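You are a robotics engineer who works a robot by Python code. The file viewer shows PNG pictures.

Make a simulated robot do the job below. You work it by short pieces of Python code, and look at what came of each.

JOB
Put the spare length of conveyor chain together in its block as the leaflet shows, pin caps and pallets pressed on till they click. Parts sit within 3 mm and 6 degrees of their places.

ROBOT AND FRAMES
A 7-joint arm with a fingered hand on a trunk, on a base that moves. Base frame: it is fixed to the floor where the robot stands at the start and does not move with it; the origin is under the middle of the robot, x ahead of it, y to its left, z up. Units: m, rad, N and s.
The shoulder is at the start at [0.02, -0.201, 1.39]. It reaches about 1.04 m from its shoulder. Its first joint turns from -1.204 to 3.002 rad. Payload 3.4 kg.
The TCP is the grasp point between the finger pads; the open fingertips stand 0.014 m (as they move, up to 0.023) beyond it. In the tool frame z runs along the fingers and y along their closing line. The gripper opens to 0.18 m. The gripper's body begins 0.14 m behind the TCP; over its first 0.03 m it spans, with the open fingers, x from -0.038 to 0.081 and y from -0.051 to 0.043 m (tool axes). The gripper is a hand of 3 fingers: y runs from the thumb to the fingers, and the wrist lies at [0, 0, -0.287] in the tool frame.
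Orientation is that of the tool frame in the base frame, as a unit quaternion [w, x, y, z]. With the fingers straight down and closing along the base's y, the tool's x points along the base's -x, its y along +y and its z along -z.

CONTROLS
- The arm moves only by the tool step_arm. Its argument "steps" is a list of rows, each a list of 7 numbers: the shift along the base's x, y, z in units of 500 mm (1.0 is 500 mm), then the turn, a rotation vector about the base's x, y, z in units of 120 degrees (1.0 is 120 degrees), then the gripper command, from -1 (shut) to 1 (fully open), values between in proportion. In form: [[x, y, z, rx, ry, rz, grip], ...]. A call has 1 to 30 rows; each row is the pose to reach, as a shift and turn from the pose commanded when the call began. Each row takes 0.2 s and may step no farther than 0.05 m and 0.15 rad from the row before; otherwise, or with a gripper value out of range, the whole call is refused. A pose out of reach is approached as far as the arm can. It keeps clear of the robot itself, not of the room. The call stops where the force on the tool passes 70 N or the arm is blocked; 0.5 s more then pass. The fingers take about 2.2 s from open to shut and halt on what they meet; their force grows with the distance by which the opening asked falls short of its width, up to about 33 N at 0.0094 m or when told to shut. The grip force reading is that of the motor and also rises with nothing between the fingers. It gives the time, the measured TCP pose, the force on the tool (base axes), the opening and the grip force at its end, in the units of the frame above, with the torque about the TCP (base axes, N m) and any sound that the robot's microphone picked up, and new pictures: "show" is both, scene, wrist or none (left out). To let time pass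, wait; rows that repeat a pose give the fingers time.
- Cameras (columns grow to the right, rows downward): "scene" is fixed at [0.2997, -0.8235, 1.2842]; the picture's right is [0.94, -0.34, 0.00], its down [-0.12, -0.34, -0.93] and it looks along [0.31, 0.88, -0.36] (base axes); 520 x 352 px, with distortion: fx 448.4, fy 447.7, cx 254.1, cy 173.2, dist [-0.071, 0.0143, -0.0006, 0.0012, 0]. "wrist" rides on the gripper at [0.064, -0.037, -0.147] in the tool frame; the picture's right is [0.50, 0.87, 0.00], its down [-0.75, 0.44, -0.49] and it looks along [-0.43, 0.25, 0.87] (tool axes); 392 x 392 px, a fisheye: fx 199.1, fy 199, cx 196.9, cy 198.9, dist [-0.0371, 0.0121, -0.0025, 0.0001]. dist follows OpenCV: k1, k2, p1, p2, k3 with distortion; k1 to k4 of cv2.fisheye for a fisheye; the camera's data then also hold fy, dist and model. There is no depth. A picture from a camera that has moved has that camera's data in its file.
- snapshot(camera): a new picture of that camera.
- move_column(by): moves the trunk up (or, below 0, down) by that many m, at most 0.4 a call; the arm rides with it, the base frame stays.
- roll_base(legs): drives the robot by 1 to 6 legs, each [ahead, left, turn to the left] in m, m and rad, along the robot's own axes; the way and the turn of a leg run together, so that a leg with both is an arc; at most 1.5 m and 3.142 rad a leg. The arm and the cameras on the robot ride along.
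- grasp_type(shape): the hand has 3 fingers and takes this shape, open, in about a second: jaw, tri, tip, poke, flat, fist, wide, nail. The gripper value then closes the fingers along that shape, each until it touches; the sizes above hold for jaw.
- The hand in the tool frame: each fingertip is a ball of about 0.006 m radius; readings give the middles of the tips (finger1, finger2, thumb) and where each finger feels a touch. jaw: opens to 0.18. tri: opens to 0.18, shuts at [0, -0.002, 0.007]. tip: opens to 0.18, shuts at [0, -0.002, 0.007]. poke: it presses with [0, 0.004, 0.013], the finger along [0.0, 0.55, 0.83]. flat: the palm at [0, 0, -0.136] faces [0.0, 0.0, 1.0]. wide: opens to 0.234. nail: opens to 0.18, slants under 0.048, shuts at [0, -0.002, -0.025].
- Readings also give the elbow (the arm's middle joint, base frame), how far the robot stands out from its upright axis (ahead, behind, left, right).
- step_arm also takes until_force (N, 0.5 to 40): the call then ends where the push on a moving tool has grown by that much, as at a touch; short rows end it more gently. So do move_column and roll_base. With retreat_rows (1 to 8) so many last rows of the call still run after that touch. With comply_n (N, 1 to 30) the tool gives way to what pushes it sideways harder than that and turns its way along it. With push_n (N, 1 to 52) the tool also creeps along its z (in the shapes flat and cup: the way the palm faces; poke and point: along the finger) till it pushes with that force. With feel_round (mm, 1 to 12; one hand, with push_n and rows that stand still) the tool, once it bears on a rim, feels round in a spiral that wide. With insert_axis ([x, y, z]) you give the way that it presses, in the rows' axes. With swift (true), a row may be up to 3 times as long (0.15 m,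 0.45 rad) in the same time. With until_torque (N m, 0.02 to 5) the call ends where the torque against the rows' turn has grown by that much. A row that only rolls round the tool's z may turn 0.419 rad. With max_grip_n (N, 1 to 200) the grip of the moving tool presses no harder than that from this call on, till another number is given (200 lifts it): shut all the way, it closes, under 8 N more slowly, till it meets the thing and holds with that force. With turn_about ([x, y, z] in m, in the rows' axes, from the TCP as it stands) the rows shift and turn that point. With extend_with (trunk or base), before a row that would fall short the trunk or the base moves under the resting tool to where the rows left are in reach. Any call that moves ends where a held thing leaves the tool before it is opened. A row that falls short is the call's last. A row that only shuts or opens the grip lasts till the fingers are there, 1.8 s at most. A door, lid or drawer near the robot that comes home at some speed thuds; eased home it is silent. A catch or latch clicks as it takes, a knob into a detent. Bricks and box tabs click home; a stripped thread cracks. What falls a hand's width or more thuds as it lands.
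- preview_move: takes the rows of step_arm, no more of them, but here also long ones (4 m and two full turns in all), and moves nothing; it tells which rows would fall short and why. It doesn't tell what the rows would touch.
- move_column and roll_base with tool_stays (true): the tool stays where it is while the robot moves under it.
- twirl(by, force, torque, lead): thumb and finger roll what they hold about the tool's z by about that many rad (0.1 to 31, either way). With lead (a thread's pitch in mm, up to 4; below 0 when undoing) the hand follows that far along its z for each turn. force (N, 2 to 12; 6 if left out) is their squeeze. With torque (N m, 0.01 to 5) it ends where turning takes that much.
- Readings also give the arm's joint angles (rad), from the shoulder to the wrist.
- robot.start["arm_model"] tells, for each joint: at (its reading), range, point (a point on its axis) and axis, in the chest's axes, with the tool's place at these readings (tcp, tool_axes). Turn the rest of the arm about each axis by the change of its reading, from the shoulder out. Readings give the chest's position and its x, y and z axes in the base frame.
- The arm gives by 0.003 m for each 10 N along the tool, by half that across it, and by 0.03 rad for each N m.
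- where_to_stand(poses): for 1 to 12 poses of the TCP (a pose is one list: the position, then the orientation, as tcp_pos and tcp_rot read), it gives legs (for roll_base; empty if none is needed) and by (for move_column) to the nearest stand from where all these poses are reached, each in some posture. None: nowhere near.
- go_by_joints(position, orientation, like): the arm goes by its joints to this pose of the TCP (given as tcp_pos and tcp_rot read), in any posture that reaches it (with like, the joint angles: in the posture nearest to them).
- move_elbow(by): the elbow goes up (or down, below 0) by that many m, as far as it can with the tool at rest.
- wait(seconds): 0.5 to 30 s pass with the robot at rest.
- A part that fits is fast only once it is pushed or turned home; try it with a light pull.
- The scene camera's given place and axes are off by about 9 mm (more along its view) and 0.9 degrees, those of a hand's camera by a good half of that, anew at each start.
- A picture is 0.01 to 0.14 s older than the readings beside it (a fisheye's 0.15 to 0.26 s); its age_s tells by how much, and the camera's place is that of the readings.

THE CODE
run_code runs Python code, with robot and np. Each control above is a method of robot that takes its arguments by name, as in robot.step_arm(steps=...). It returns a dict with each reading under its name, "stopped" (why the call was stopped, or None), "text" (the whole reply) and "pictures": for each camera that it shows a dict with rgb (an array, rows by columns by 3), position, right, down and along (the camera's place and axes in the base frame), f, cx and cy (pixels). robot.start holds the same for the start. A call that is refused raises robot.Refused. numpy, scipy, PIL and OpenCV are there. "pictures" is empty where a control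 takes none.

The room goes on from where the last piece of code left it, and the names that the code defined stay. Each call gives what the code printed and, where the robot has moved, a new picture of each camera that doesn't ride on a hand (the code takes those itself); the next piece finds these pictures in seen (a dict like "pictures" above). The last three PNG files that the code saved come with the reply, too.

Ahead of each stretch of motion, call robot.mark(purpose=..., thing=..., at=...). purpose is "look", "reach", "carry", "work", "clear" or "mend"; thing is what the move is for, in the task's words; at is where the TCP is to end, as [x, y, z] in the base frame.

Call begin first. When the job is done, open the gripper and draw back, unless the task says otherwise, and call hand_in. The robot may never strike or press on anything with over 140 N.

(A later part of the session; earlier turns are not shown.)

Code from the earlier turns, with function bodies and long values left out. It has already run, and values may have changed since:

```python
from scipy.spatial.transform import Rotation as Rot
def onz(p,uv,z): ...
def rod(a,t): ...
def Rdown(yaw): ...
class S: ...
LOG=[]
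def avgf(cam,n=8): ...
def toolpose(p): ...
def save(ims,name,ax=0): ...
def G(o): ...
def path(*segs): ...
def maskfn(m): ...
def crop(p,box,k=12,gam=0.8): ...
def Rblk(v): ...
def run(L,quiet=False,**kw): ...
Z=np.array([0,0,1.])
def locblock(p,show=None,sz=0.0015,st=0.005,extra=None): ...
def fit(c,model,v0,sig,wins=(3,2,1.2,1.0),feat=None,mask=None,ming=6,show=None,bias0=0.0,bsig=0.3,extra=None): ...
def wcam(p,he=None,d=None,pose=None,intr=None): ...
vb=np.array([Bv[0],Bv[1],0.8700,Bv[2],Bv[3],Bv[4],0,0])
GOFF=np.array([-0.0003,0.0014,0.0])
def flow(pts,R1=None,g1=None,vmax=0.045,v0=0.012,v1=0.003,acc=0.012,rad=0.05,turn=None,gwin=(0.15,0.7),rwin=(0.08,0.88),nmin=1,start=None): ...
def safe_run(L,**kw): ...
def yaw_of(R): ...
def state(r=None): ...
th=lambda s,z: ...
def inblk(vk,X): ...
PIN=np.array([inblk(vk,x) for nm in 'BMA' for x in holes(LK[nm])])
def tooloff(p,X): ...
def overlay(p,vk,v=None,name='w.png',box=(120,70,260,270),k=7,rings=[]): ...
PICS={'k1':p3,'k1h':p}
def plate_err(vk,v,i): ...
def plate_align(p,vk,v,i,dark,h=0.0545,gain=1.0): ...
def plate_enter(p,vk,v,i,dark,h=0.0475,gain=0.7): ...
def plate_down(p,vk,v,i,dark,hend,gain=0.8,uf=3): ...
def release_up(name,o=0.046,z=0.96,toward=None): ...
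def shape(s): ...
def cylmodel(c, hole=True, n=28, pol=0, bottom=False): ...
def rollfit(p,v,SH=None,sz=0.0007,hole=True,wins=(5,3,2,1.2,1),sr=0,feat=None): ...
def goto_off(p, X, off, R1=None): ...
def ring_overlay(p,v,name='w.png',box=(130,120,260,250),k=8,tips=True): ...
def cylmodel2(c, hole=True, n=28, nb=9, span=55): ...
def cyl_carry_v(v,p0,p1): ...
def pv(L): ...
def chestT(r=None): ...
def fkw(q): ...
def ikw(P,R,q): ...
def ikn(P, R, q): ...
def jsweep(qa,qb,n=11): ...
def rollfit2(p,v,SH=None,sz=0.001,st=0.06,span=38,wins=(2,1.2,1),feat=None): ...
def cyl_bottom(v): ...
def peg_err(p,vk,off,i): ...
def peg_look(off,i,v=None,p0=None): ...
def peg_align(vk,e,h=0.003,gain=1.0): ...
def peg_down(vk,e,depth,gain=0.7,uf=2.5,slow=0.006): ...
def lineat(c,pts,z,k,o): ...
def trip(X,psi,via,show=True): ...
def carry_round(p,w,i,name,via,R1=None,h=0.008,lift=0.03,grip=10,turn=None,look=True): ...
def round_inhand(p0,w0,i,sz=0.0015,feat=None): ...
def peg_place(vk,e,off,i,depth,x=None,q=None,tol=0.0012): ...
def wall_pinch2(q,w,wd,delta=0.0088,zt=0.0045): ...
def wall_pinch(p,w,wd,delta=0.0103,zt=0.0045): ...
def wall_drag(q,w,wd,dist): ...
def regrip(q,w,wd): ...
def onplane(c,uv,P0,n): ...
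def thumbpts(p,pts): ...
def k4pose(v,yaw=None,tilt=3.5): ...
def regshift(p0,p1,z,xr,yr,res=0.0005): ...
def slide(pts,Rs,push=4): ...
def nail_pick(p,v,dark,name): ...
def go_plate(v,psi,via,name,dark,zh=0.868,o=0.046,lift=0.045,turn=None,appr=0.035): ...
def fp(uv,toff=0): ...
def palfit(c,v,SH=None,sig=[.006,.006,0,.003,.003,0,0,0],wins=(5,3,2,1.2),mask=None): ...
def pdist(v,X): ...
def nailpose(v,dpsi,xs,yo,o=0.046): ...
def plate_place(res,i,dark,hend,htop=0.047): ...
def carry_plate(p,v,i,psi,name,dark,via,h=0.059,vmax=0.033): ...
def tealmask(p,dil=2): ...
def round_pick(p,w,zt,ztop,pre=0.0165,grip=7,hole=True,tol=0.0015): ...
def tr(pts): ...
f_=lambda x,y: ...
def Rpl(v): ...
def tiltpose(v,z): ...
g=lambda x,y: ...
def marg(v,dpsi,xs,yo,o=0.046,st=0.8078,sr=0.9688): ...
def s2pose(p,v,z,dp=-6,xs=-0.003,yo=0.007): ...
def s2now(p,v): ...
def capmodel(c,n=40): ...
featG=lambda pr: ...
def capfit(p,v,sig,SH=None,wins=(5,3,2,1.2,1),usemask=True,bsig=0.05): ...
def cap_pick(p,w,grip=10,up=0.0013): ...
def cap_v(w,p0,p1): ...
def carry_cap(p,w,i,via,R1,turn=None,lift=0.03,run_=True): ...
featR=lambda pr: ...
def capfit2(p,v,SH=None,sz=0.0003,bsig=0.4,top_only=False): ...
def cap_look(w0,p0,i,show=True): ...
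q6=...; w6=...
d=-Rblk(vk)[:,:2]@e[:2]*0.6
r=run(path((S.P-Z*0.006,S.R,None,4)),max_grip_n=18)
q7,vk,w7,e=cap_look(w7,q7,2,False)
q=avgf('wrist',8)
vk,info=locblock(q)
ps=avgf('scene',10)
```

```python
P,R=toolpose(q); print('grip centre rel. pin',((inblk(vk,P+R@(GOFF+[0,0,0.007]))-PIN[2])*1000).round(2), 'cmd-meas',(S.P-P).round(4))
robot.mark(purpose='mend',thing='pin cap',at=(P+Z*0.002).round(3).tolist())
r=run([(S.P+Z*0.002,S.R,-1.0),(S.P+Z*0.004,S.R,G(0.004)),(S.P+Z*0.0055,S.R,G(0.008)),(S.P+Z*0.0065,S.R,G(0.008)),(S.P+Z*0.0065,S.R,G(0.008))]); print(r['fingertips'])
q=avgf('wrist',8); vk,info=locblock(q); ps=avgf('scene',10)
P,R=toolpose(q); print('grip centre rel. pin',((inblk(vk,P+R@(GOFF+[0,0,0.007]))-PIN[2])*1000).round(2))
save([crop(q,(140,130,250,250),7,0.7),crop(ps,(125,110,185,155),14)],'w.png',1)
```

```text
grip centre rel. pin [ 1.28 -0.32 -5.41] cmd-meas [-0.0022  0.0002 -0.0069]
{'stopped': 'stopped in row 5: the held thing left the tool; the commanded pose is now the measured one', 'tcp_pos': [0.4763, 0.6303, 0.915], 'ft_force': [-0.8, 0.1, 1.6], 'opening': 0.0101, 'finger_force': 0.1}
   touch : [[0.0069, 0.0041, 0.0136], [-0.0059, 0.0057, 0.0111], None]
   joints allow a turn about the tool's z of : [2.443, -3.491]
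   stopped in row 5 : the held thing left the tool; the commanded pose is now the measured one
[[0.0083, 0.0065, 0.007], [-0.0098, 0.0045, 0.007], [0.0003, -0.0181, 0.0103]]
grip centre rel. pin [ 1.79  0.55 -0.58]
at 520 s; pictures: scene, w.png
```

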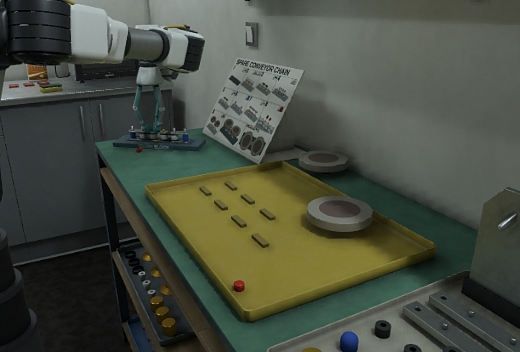

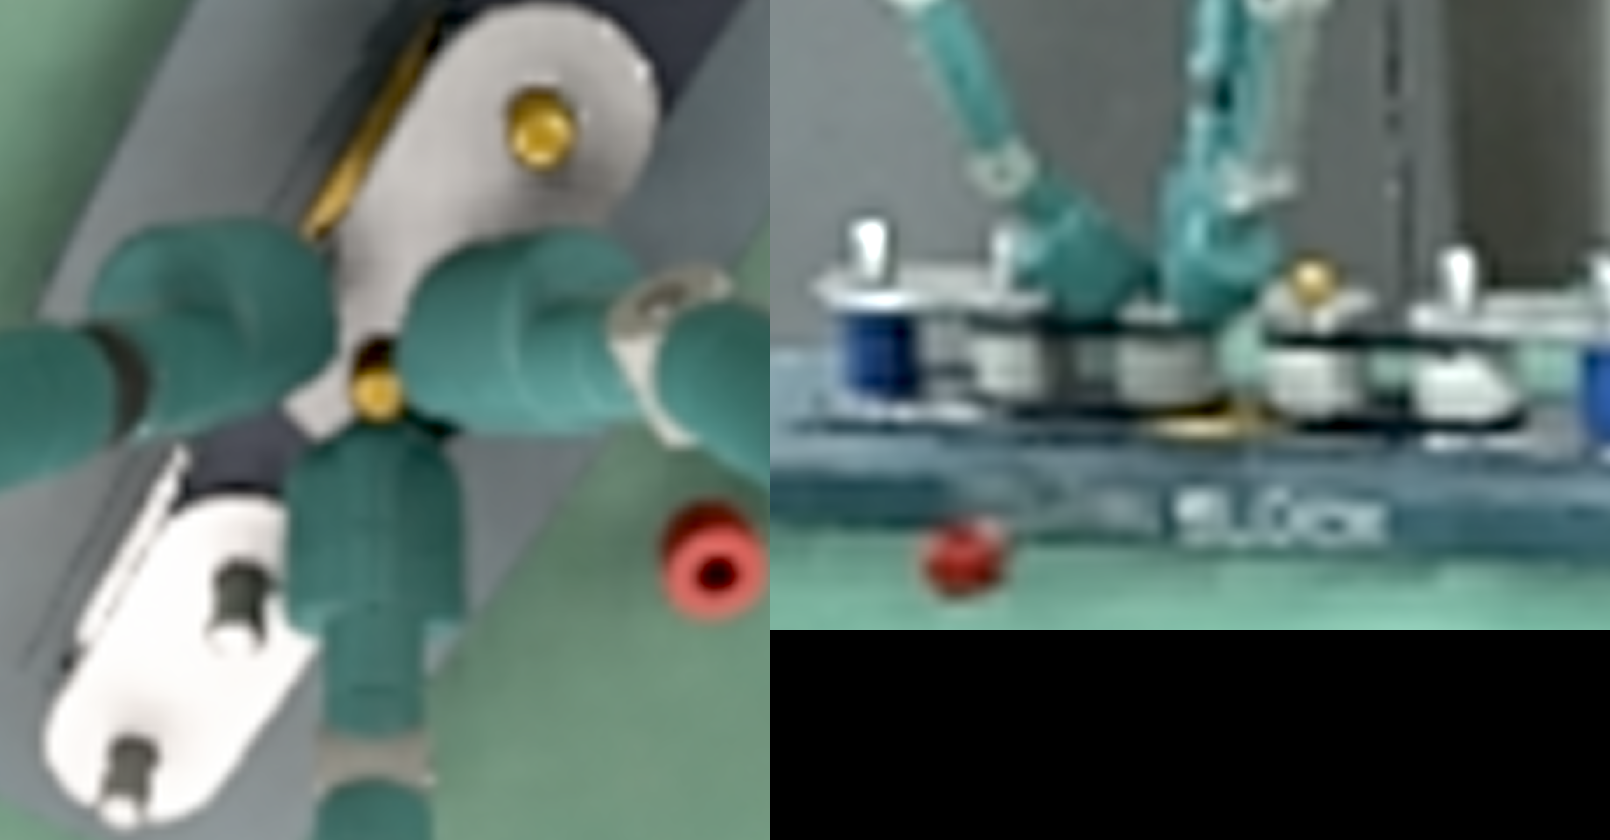

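```python
q=avgf('wrist',10); vk,info=locblock(q); PICS['capfall']=q
X=onz(wcam(q),np.array([241.7,211.2]),0.8627); SH=[]
wc,info=capfit2(q,np.r_[X[:2],0.8525,0.009,0.0102,0.0003,0,0],SH); 
wc,info=fit(wcam(q),capmodel(wcam(q)),wc,[.003,.003,0,.0005,.002,0,0,0],feat=featR,show=SH,bsig=0.3); print(wc.round(4),info,inblk(vk,wc[:3]).round(4),(vk-vb).round(4))
save(SH+[crop(q,(222,190,262,230),11)],'f.png',1); overlay(q,vk,None)
import re
for k,t in enumerate(LOG):
    m=re.search(r'touch: (.*)',t); ff=float(re.search(r'finger_force: ([\d.\-]+)',t).group(1))
    if m and m.group(1).count('None')+m.group(1).count('null')==1 and ff>1.5: print(k,re.search(r'shape: (.*)',t).group(1),re.search(r'opening: (.*)',t).group(1),ff,re.search(r'fingertips: (.*)',t).group(1),m.group(1))
```

```text
[0.4152 0.5737 0.8525 0.009  0.0108 0.0003 0.     0.    ] {'n': 36, 'N': 40, 'med': 0.05, 'inl': 0.92, 'bias': 0.02} [-0.0388 -0.0778 -0.0158] [-0.      0.0018 -0.0012  0.002   0.      0.      0.0049 -0.0043]
at 520 s; pictures: f.png, w.png
```

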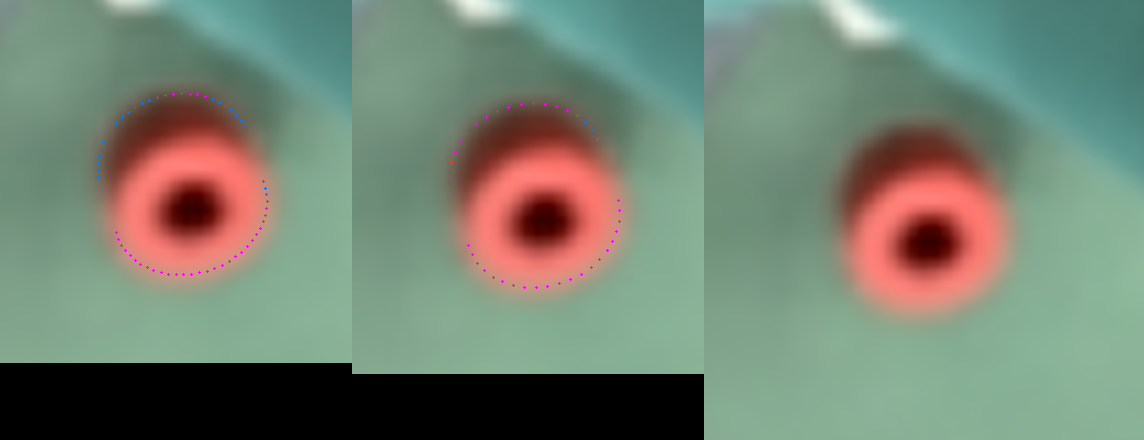

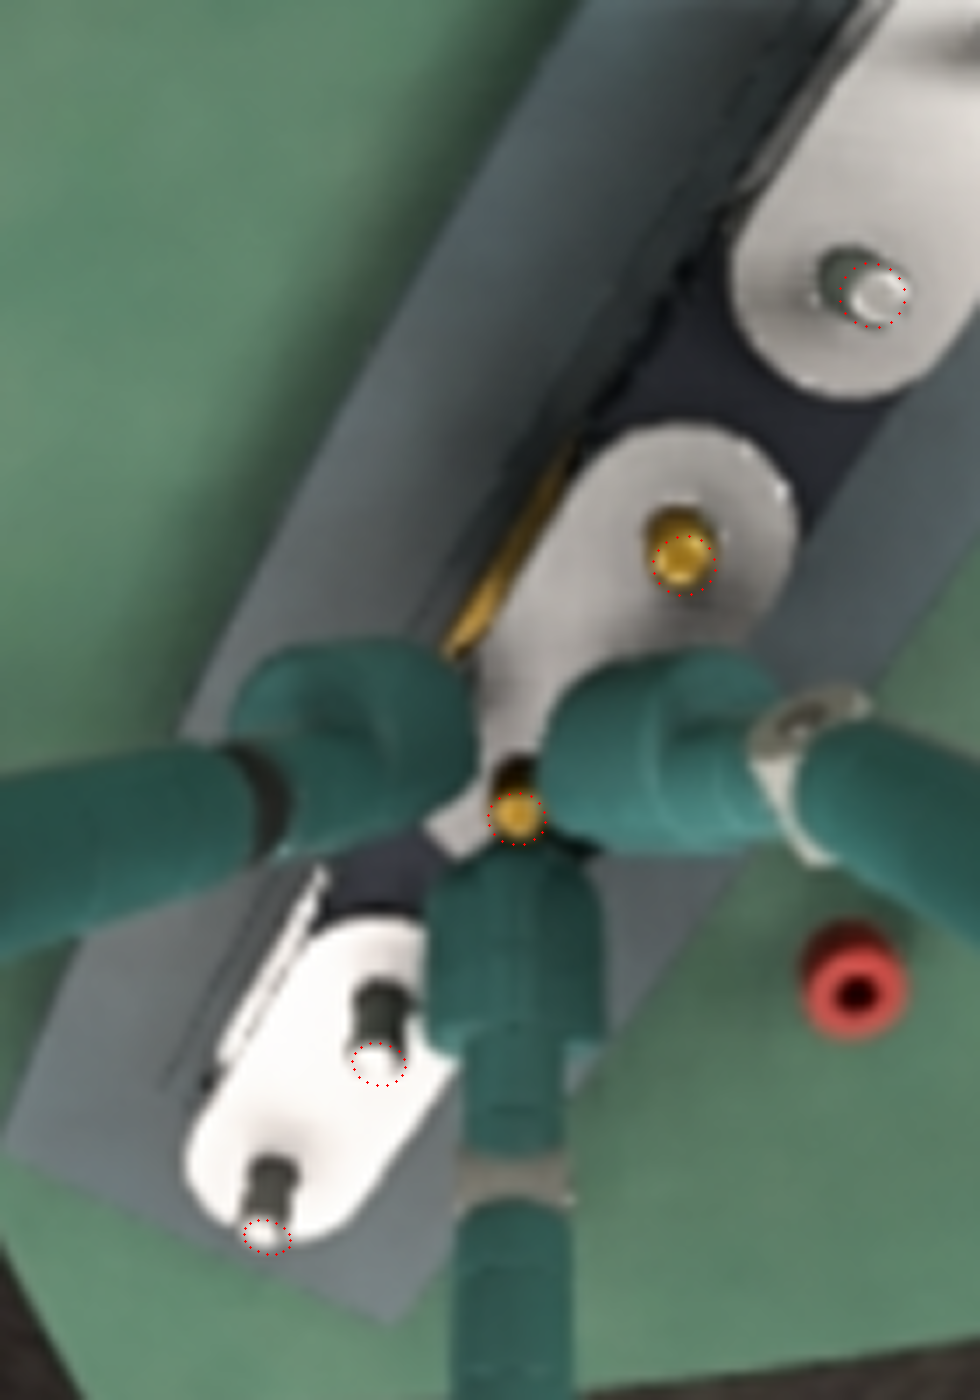

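```python
for k,t in enumerate(LOG):
    m=re.search(r'touch: (.*)',t); ff=float(re.search(r'finger_force: ([\d.\-]+)',t).group(1)); sh=re.search(r'shape: (.*)',t).group(1)
    if m and ('None' in m.group(1) or 'null' in m.group(1) or '-' in m.group(1).replace('-0','')) and sh!='nail': print(k,sh,re.search(r'opening: (.*)',t).group(1),ff,re.search(r'fingertips: (.*)',t).group(1),m.group(1))
print(robot.start['arm_model'])
```

```text
47 tip 0.0558 0.1 [[0.0283, 0.0176, 0.0068], [-0.0284, 0.0171, 0.0072], [-0.0002, -0.0341, 0.0076]] [-, [-0.0302, 0.0178, 0.0151], -]
48 tip 0.0339 0.0 [[0.0094, 0.0054, 0.0076], [-0.0218, 0.0134, 0.0069], [-0.0002, -0.029, 0.0071]] [[0.0094, 0.0041, 0.0129], -, [0.0006, -0.0245, 0.0104]]
84 jaw 0.0204 0.0 [[0.0066, 0.0036, 0.0084], [-0.0158, 0.0098, 0.0074], [-0.0005, -0.0199, 0.0068]] [-, [-0.0152, 0.0049, 0.0075], [-0.0025, -0.0151, 0.0071]]
87 jaw 0.0255 2.2 [[0.0112, 0.0061, 0.006], [-0.0135, 0.0088, 0.0072], [0.0004, -0.0198, 0.0071]] [-, [-0.0119, 0.0063, 0.0074], [-0.0016, -0.0162, 0.0068]]
88 jaw 0.025 1.6 [[0.0089, 0.0058, 0.0049], [-0.0135, 0.0088, 0.0072], [0.0004, -0.0198, 0.0071]] [-, [-0.0121, 0.0051, 0.0068], [-0.002, -0.0163, 0.0068]]
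102 jaw 0.0245 2.1 [[0.015, 0.0099, 0.0062], [-0.0098, 0.0055, 0.004], [-0.0005, -0.0181, 0.0072]] [[0.0133, 0.006, 0.0065], -, [0.0024, -0.0157, 0.0066]]
115 jaw 0.0235 0.1 [[0.0169, 0.0111, 0.0074], [-0.0167, 0.0111, 0.008], [0.0002, -0.0191, 0.0078]] [[0.0118, 0.0099, 0.0076], [-0.012, 0.0104, 0.0084], -]
116 jaw 0.0262 0.0 [[0.0174, 0.0088, 0.0079], [-0.017, 0.01, 0.0071], [0.0006, -0.0186, 0.0067]] [[0.0127, 0.0078, 0.0068], [-0.0112, 0.0077, 0.0071], -]
126 jaw 0.0295 0.1 [[0.0181, 0.0094, 0.0067], [-0.0191, 0.011, 0.0072], [0.0001, -0.0209, 0.0074]] [[0.02, 0.0116, 0.0117], -, [-0.0023, -0.0249, 0.0126]]
127 jaw 0.0294 0.0 [[0.017, 0.0113, 0.0075], [-0.0191, 0.011, 0.0072], [0.0001, -0.0209, 0.0074]] [[0.0193, 0.0118, 0.0125], -, [-0.0029, -0.0239, 0.0119]]
128 jaw 0.03 6.1 [[0.0149, 0.0087, 0.0066], [-0.0115, 0.007, 0.0049], [-0.0005, -0.0196, 0.0062]] [[0.0147, 0.0072, 0.0117], -, [0.0018, -0.0175, 0.0114]]
176 jaw 0.0229 0.0 [[0.0141, 0.011, 0.0071], [-0.0144, 0.0091, 0.0078], [-0.0008, -0.0148, 0.0061]] [[0.0269, 0.0113, -0.002], -, -]
228 jaw 0.0285 0.1 [[0.0163, 0.01, 0.007], [-0.0166, 0.0102, 0.0066], [-0.0001, -0.0202, 0.0069]] [-, [-0.0174, 0.0103, 0.0144], -]
235 jaw 0.0101 0.1 [[0.0083, 0.0065, 0.007], [-0.0098, 0.0045, 0.007], [0.0003, -0.0181, 0.0103]] [[0.0069, 0.0041, 0.0136], [-0.0059, 0.0057, 0.0111], -]
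{'at': [0.07348, 1.98252, -0.32568, 2.15129, -1.34321, 1.15384, 2.02022], 'range': [[-1.15192, 2.96706], [-0.40143, 2.56563], [-2.56563, 2.56563], [0.03491, 2.51327], [-2.86234, 2.86234], [-2.00713, 2.00713], [-3.00197, 3.00197]], 'point': [[0.0183, -0.118, 0.0013], [0.0183, -0.1929, 0.0017], [0.0148, -0.2984, 0.0484], [0.0378, -0.5488, 0.1502], [0.1477, -0.5309, 0.111], [0.3181, -0.3762, 0.0121], [0.3183, -0.3768, -0.0429]], 'axis': [[0.0, -1.0, 0.0058], [-0.9972, -0.0004, -0.0747], [-0.0299, -0.9141, 0.4044], [0.2542, 0.3844, 0.8875], [0.8247, 0.3932, -0.4065], [-0.4348, 0.9005, -0.0111], [0.0033, -0.0108, -0.9999]], 'slides': [False, False, False, False, False, False, False], 'tcp': [0.319, -0.3793, -0.2751], 'tool_axes': [[-1.0, -0.0004, -0.0033], [-0.0003, 0.9999, -0.0108], [0.0033, -0.0108, -0.9999]]}
at 520 s; pictures: none, as the robot has not moved
```

```python
mF=np.array([np.cos(np.pi/6),np.sin(np.pi/6),0]); aF=np.array([-0.5,np.cos(np.pi/6),0])
def dirv(deg): return np.array([np.cos(np.radians(deg)),np.sin(np.radians(deg)),0])
def Rlean(lam,al): return rod(np.cross(Z,dirv(lam)),np.radians(al))@Rdown(np.radians(lam+30))
def pin_off(rho): return -0.5*rho*mF+np.array([0,0,0.007])
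def leanpose(X,lam,al,rho=0.020): R=Rlean(lam,al); return np.array(X)-R@(pin_off(rho)+GOFF),R
def swing(X0,X1,lam,a0,a1,g,n,rho=0.0165,arc=0.0):
    L=[]
    for t in np.arange(1,n+1)/n:
        s=0.5*(t+(1-np.cos(np.pi*t))/2); P,R=leanpose(np.array(X0)*(1-s)+np.array(X1)*s+Z*arc*np.sin(np.pi*t),lam,a0+(a1-a0)*s,rho); L.append((P,R,g))
    return L
for lam in (210,238,265,285):
    Xc=wc[:3]+Z*0.04; P1,R1=leanpose(Xc,lam,57)
    st=(S.P+Z*0.045,S.R,G(0.028))
    L1=flow([P1+Z*0.04,P1],R1,G(0.028),vmax=0.03,turn=np.radians(lam+30)-yaw_of(S.R),start=st,rwin=(0,0.95))
    L2=swing(wc[:3]+Z*0.008,[0.45,0.46,0.868],lam,57,-25,G(0.02),8)
    pick=lambda L,n:[L[i] for i in np.linspace(0,len(L)-1,n).round().astype(int)]
    print(lam,len(L1),P1.round(3),(P1-R1[:,2]*0.287).round(3),pv([st]+pick(L1,14)+[(P1-Z*0.033,R1,G(0.028))]+L2))
```

```text
210 21 [0.414 0.575 0.904] [0.205 0.454 1.061] (True, 'every row is in reach')
238 25 [0.414 0.574 0.904] [0.286 0.37  1.061] (True, 'every row is in reach')
265 28 [0.414 0.573 0.904] [0.393 0.333 1.061] (True, 'every row is in reach')
285 31 [0.414 0.573 0.904] [0.476 0.34  1.061] (True, 'every row is in reach')
at 520 s; pictures: scene
```

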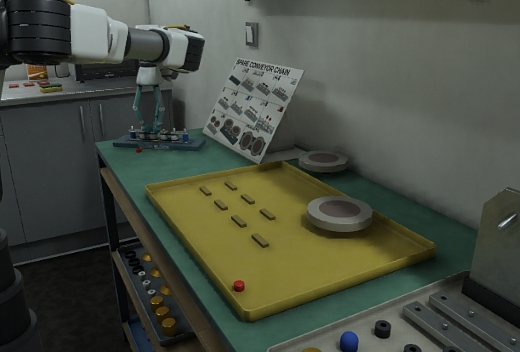

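```python
LAM=215
Xc=wc[:3]+Z*0.036; P1,R1=leanpose(Xc,LAM,57)
robot.mark(purpose='mend',thing='pin cap',at=leanpose(wc[:3]+Z*0.007,LAM,57)[0].round(3).tolist())
L0=[(S.P+Z*0.003,S.R,G(0.020)),(S.P+Z*0.015,S.R,G(0.028)),(S.P+Z*0.035,S.R,G(0.028))]
L1=flow([np.r_[P1[:2]+[0.012,0.012],0.955],P1+Z*0.02,P1],R1,G(0.028),vmax=0.02,v0=0.012,turn=np.radians(LAM+30)-yaw_of(S.R),start=L0[-1],rwin=(0,0.92)); print(len(L1))
r=safe_run(L0+L1+[L1[-1]]*2); state()
p=avgf('wrist',8); SH=[]
def capfit3(p,v,SH=None,sig=[.004,.004,0.0005,0,0,0,0,0],wins=(6,4,2,1.2,1)):
    c=wcam(p); return fit(c,capmodel(c,48),v,sig,feat=featR,mask=maskfn(tealmask(p,0)),show=SH,bsig=0.3,wins=wins)
w,info=capfit3(p,wc,SH); print(w.round(4),info); save(SH+[crop(p,(100,90,300,290),5)],'w.png',1)
```

```text
22
{'stopped': None, 'tcp_pos': [0.4143, 0.5747, 0.9004], 'ft_force': [-0.3, 0.9, -0.2], 'opening': 0.0266, 'finger_force': 0.0}
   mean force : [0.02, 0.14, -0.37]
   joints allow a turn about the tool's z of : [3.142, -3.491]
t 525.5 elbow [0.4876, 0.3052, 1.2529] q [1.613, 0.435, -2.009, 1.93, -2.574, 1.707, 0.079] tips [[0.0177, 0.0097, 0.0073], [-0.0173, 0.0105, 0.007], [-0.0003, -0.0198, 0.0083]]
[0.4158 0.5705 0.8525 0.009  0.0108 0.0003 0.     0.    ] {'n': 44, 'N': 48, 'med': 0.06, 'inl': 0.95, 'bias': -0.13}
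at 525 s; pictures: scene, w.png
```

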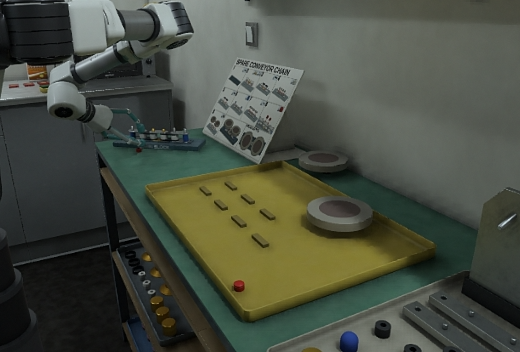

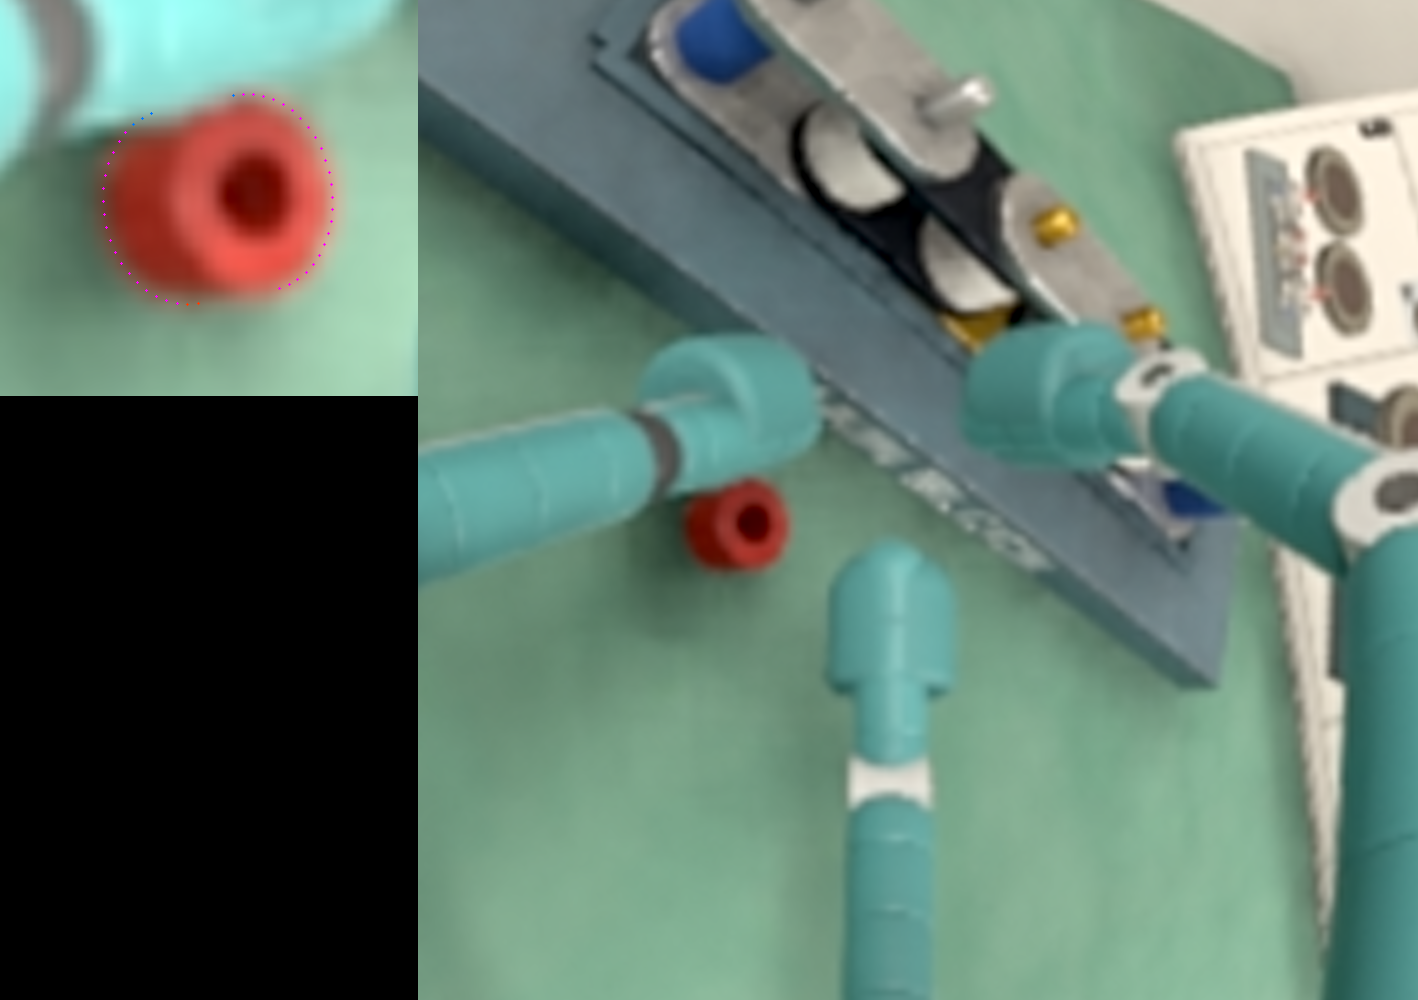

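```python
def pinch_err(p,w,rho=0.020):
    P,R=toolpose(p); C=P+R@(pin_off(rho)+GOFF); d=w[:3]-C; a=R@aF; a[2]=0; a/=np.linalg.norm(a)
    return d,np.array([d@a,d@dirv(LAM+180),d[2]])*1000
d,e=pinch_err(p,w); print(e.round(1))
P1=S.P+d+Z*0.019
r=run(path((P1+Z*0.004,S.R,None,1),(P1,S.R,None,2)),quiet=True)
p1=avgf('wrist',8); SH=[]; w1,info=capfit3(p1,w,SH); d,e=pinch_err(p1,w1); print(w1.round(4),info,e.round(1),r.get('touch'))
if np.linalg.norm(e[:2])<4:
    dz=d[2]+0.0065; d[2]=0
    r=run(path((S.P+d*0.7-Z*0.002,S.R,None,1),(S.P+d*0.7+Z*(dz+0.003),S.R,None,3),(S.P+d*0.7+Z*(dz-0.004),S.R,None,4)),until_force=2)
    p2=avgf('wrist',8); w2,info=capfit3(p2,w1,SH); d,e=pinch_err(p2,w2); print(w2.round(4),info,e.round(1),r['fingertips'])
    save(SH+[crop(p2,(130,120,260,250),6)],'w.png',1)
else: save(SH+[crop(p1,(130,120,260,250),6)],'w.png',1)
```

```text
[  1.7   0.7 -37.1]
[0.4161 0.5726 0.8525 0.009  0.0108 0.0003 0.     0.    ] {'n': 41, 'N': 48, 'med': 0.1, 'inl': 1.0, 'bias': -0.07} [  0.6   0.3 -18.5] None
{'stopped': "stopped in row 8: the force on the tool changed by as much as was asked; the commanded pose now lies on the row's line, as far along as the tool got", 'tcp_pos': [0.415, 0.5736, 0.8695], 'ft_force': [0.5, 0.4, 1.2], 'opening': 0.0281, 'finger_force': 0.1}
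   touch : [None, None, [-0.0038, -0.0217, 0.014]]
   joints allow a turn about the tool's z of : [3.142, -3.491]
   stopped in row 8 : the force on the tool changed by as much as was asked; the commanded pose now lies on the row's line, as far along as the tool got
[0.4169 0.5724 0.8525 0.009  0.0108 0.0003 0.     0.    ] {'n': 44, 'N': 48, 'med': 0.11, 'inl': 0.98, 'bias': -0.02} [-0.   0.1 -5.8] [[0.0177, 0.0097, 0.0073], [-0.0173, 0.0105, 0.007], [-0.0001, -0.0204, 0.0076]]
at 529 s; pictures: scene, w.png
```

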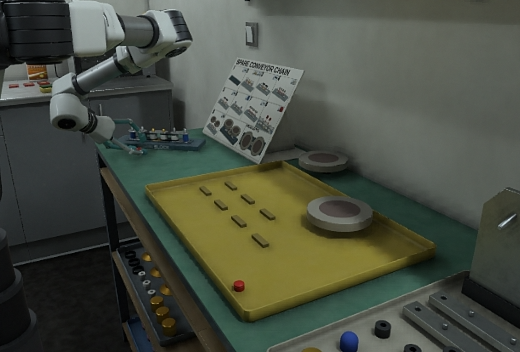

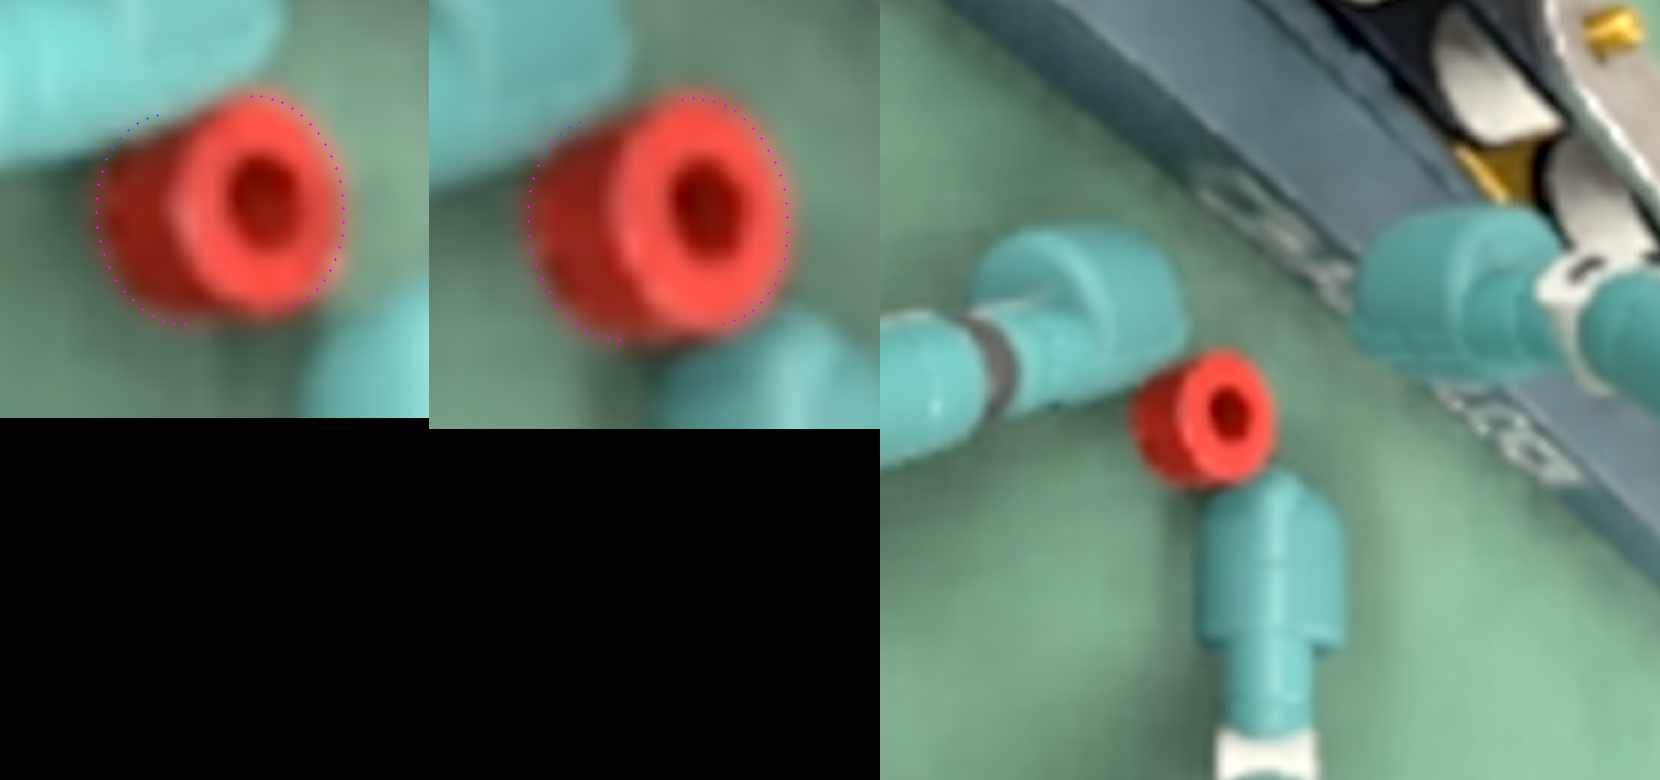

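```python
r=run([(S.P,S.R,G(0.018))]*2,max_grip_n=5); print(r['fingertips'])
q=avgf('wrist',8); ims=[crop(q,(130,120,260,250),6)]
t=r.get('touch')
if t and t[1] and t[2] and r['finger_force']>1.2:
    r=run(path((S.P+Z*0.014,S.R,None,3))); print(r['fingertips'])
    q2=avgf('wrist',8); ims.append(crop(q2,(130,120,260,250),6))
save(ims,'w.png',1)
```

```text
{'stopped': None, 'tcp_pos': [0.4149, 0.5733, 0.8697], 'ft_force': [-0.1, -0.2, -0.4], 'opening': 0.0178, 'finger_force': 2.8}
   mean force : [0.17, 0.13, 0.26]
   touch : [None, [-0.0084, 0.0059, 0.0057], [-0.0017, -0.0108, 0.0057]]
   joints allow a turn about the tool's z of : [3.142, -3.491]
[[0.0053, 0.0031, 0.004], [-0.0101, 0.0088, 0.0059], [0.0004, -0.0149, 0.0056]]
{'stopped': None, 'tcp_pos': [0.4162, 0.5732, 0.8826], 'ft_force': [1.0, 0.0, -1.0], 'opening': 0.0172, 'finger_force': 2.4}
   touch : [None, [-0.0091, 0.0036, 0.0076], [-0.0019, -0.0121, 0.0073]]
   joints allow a turn about the tool's z of : [3.142, -3.491]
[[0.0076, 0.0043, 0.0054], [-0.0108, 0.0077, 0.007], [-0.0002, -0.0148, 0.0059]]
at 531 s; pictures: scene, w.png
```

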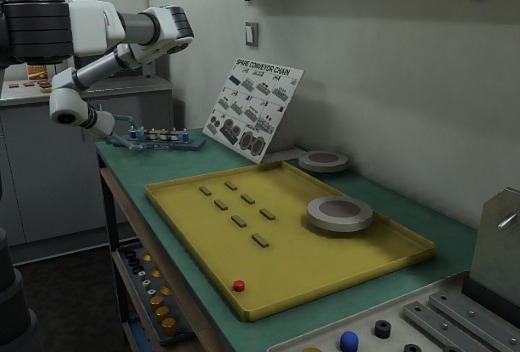

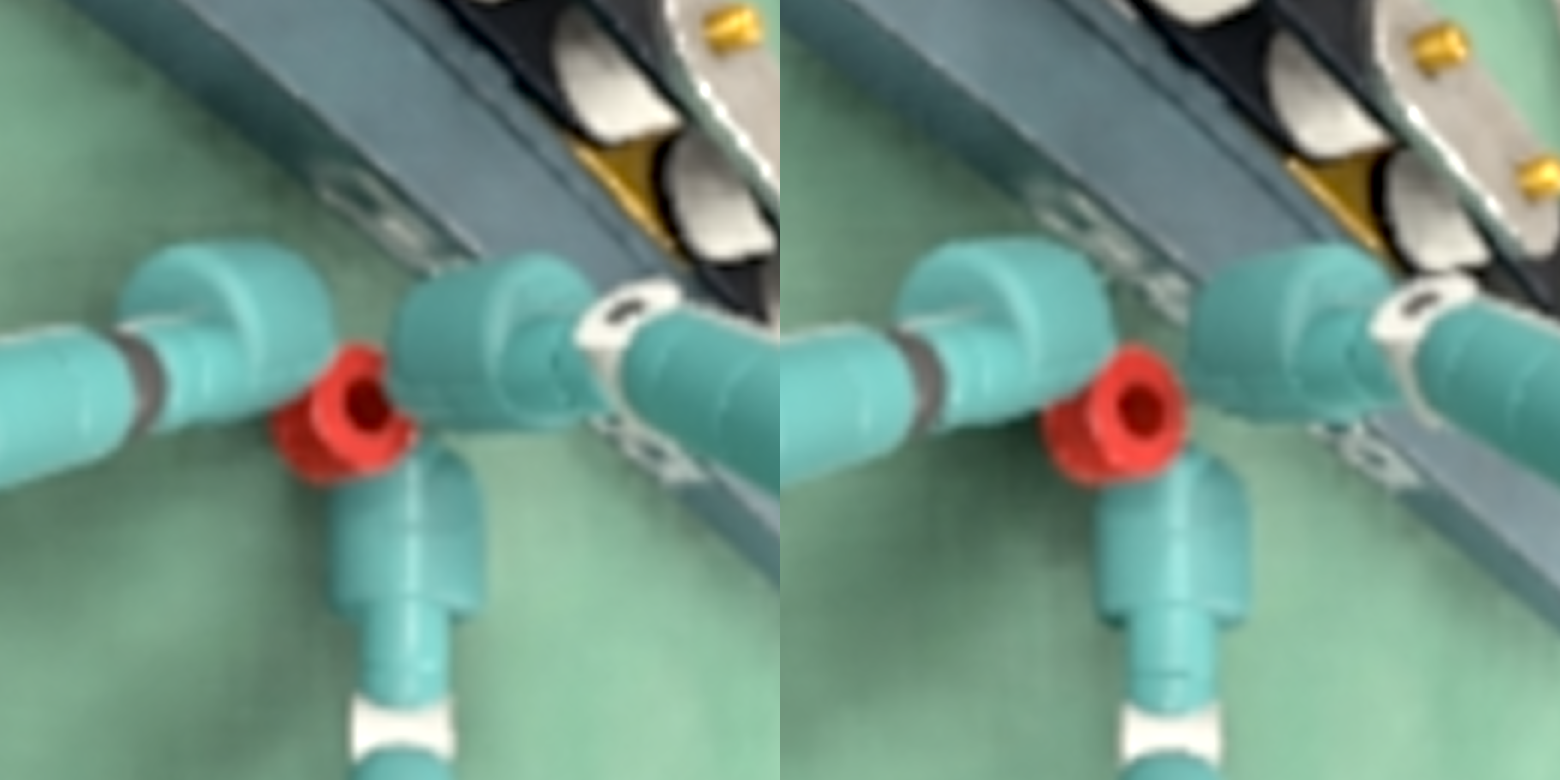

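```python
def capfull(c,R0,n=48,hole=True):
    # v=[centre xyz, rx, ry (about R0 x,y)], R0 z = towards the hole end
    a=np.arange(n)/n*2*np.pi; U0=np.c_[np.cos(a),np.sin(a),0*a]; st={}; H=0.0108; r=0.009
    def m(v):
        R=R0@Rot.from_rotvec([v[3],v[4],0]).as_matrix(); U=U0@R.T; ax=R[:,2]
        if 'f' not in st:
            d=c['position']-v[:3]; st['s']=np.sign(d@ax); st['f']=(U*(d-U*r)).sum(1)>0
        s=st['s']; X=np.where(st['f'][:,None],v[:3]-s*ax*H/2+U*r,v[:3]+s*ax*H/2+U*(r-0.0002)); N=U.copy(); pl=np.ones(n)
        if hole and s>0: X=np.r_[X,v[:3]+ax*H/2+U[::3]*0.0037]; N=np.r_[N,-U[::3]]; pl=np.r_[pl,np.ones(len(U[::3]))]
        return X,N,pl
    return m
def capfit4(p,C,R0,SH=None,sig=[.003,.003,.003,.2,.2],wins=(4,2,1.2,1),hole=True):
    c=wcam(p); v,info=fit(c,capfull(c,R0,hole=hole),np.r_[C,0,0],sig,feat=featR,mask=maskfn(tealmask(p,0)),show=SH,bsig=0.2,wins=wins)
    return v[:3],R0@Rot.from_rotvec([v[3],v[4],0]).as_matrix(),info
SH=[]
C0,Rc0,info=capfit4(p2,w2[:3]+Z*0.0054,np.eye(3),SH,sig=[.003,.003,.0005,.2,.2]); print(C0.round(4),Rc0[:,2].round(3),info,tooloff(p2,C0).round(4))
Pa,Ra=toolpose(p2); Pb,Rb=toolpose(q2)
C1,Rc1,info=capfit4(q2,Pb+Rb@Ra.T@(C0-Pa),np.eye(3),SH,sig=[.002,.002,.002,.2,.2]); print(C1.round(4),Rc1[:,2].round(3),'fwd tilt',np.degrees(np.arcsin(Rc1[:,2]@dirv(LAM+180))).round(1),info,tooloff(q2,C1).round(4))
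save(SH,'f.png',1)
X0=S.P+S.R@(pin_off(0.0148)+GOFF); X1=np.array([0.45,0.47,0.8525+0.024])
Ls=swing(X0,X1,LAM,57,-27,S.g,16,rho=0.0148,arc=0.008); print(X0,pv(Ls))
```

```text
[0.4167 0.5723 0.858 ] [-0.007  0.014  1.   ] {'n': 61, 'N': 64, 'med': 0.08, 'inl': 0.98, 'bias': -0.1} [-0.0088 -0.0052  0.0071]
[0.4171 0.5706 0.8752] [-0.063  0.031  0.998] fwd tilt -1.9 {'n': 55, 'N': 64, 'med': 0.07, 'inl': 0.98, 'bias': -0.11} [-0.0069 -0.0044  0.0056]
[0.4183 0.5732 0.8739] (True, 'every row is in reach')
at 531 s; pictures: scene, f.png
```

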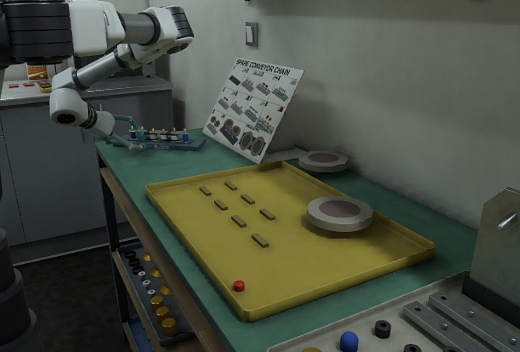

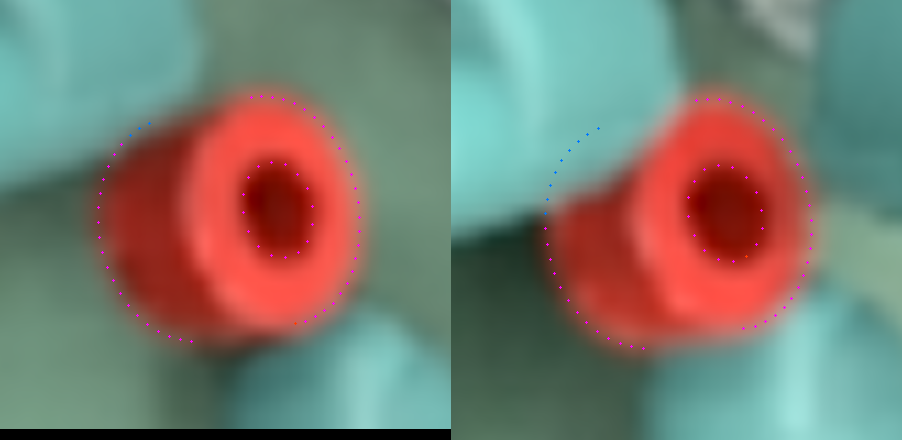

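```python
X1=np.array([0.46,0.43,0.8525+0.024])
Ls=swing(X0,X1,LAM,57,-29,S.g,16,rho=0.0148,arc=0.010)
robot.mark(purpose='mend',thing='pin cap',at=Ls[-1][0].round(3).tolist())
r=safe_run(Ls+[Ls[-1]]); state()
q3=avgf('wrist',8); Pa,Ra=toolpose(q2); Pb,Rb=toolpose(q3); SH=[]
C2,Rc2,info=capfit4(q3,Pb+Rb@Ra.T@(C1-Pa),Rb@Ra.T@Rc1,SH,sig=[.002,.002,.002,.2,.2]); print(C2.round(4),Rc2[:,2].round(3),'angle from up',np.degrees(np.arccos(Rc2[2,2])).round(1),info,tooloff(q3,C2).round(4))
save(SH+[crop(q3,(100,90,300,290),4)],'w.png',1)
```

```text
{'stopped': None, 'tcp_pos': [0.4651, 0.4365, 0.8798], 'ft_force': [-0.5, 0.2, -0.1], 'opening': 0.0183, 'finger_force': 0.8}
   touch : [None, [-0.0105, 0.0026, 0.0072], [-0.0019, -0.0111, 0.0067]]
   joints allow a turn about the tool's z of : [4.363, -1.745]
t 534.8 elbow [0.5724, 0.1687, 1.2216] q [1.492, 0.855, -1.799, 1.197, -1.145, 1.593, -1.281] tips [[0.0115, 0.0073, 0.0072], [-0.0132, 0.0079, 0.0072], [-0.0004, -0.0154, 0.0076]]
[0.4588 0.4301 0.8805] [0.836 0.544 0.077] angle from up 85.6 {'n': 28, 'N': 64, 'med': 0.22, 'inl': 0.89, 'bias': -0.19} [-0.0072 -0.0051  0.006 ]
at 535 s; pictures: scene, w.png
```

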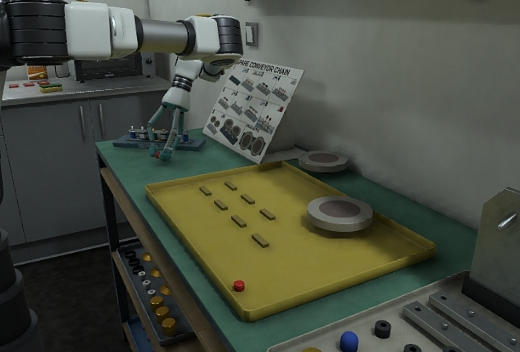

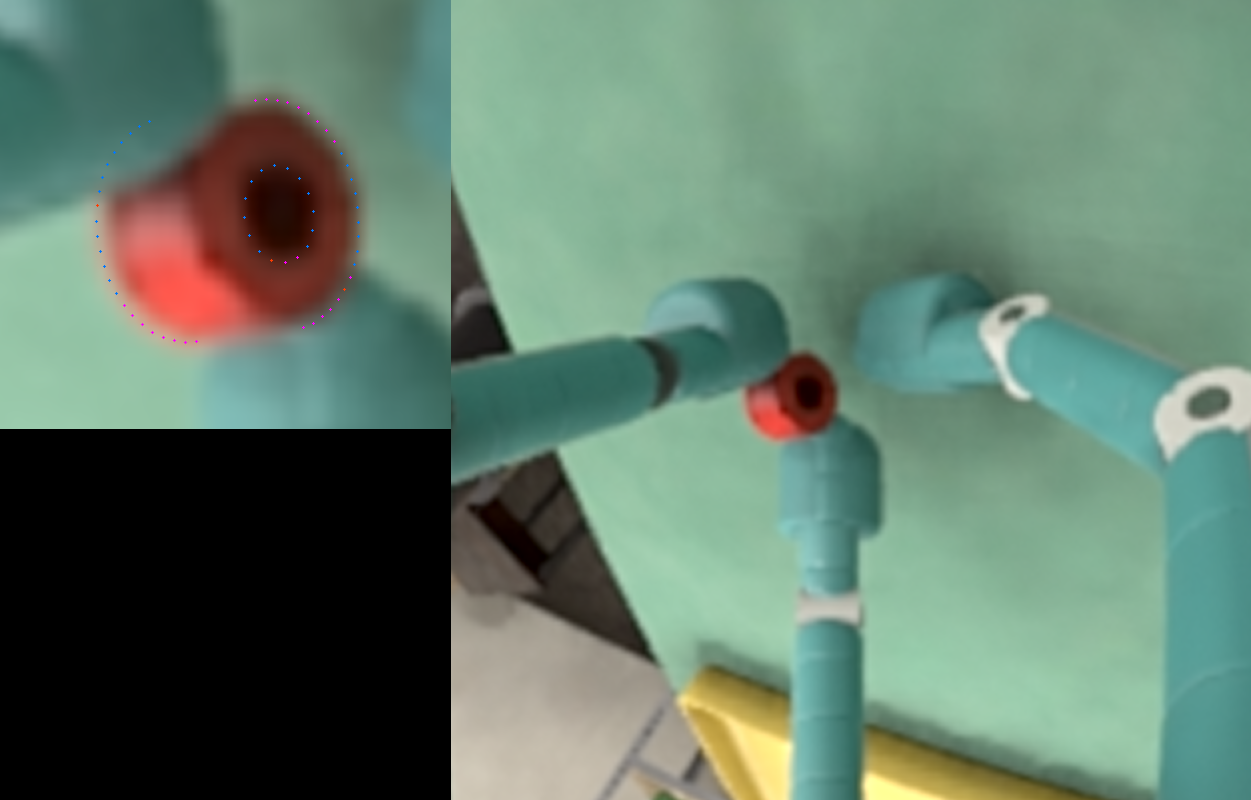

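```python
Ls=swing(X1,X1-Z*0.007,LAM,-29,-26,S.g,2,rho=0.0148); Ls+=[(Ls[-1][0]-Z*0.002*k,Ls[-1][1],S.g) for k in range(1,5)]
r=run(Ls,until_force=1.8); print(r['fingertips'])
t=r.get('touch')
if t and t[1] and t[2]:
    r=run([(S.P+Z*0.001,S.R,G(0.026)),(S.P+Z*0.0015,S.R,G(0.026)),(S.P+Z*0.0015,S.R,G(0.026))]); print(r['fingertips'])
q4=avgf('wrist',8); ps=avgf('scene',8)
save([crop(q4,(120,110,270,260),6),crop(ps,(135,135,185,175),16)],'w.png',1)
```

```text
{'stopped': "stopped in row 6: the force on the tool changed by as much as was asked; the commanded pose now lies on the row's line, as far along as the tool got", 'tcp_pos': [0.4665, 0.4373, 0.8679], 'ft_force': [-0.3, -0.6, -0.2], 'opening': 0.0179, 'finger_force': 1.0}
   touch : [None, [-0.0109, 0.0032, 0.006], [-0.0032, -0.0113, 0.007]]
   joints allow a turn about the tool's z of : [4.363, -1.745]
   stopped in row 6 : the force on the tool changed by as much as was asked; the commanded pose now lies on the row's line, as far along as the tool got
[[0.011, 0.0063, 0.0058], [-0.0132, 0.0079, 0.0072], [-0.0004, -0.0154, 0.0076]]
{'stopped': None, 'tcp_pos': [0.4657, 0.4366, 0.8699], 'ft_force': [-0.9, -0.6, 1.1], 'opening': 0.0239, 'finger_force': 0.0}
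   touch : [[0.0138, 0.0093, 0.0143], None, None]
   joints allow a turn about the tool's z of : [4.363, -1.745]
[[0.0139, 0.008, 0.0073], [-0.0166, 0.0099, 0.0083], [0.0008, -0.0189, 0.0072]]
at 538 s; pictures: scene, w.png
```

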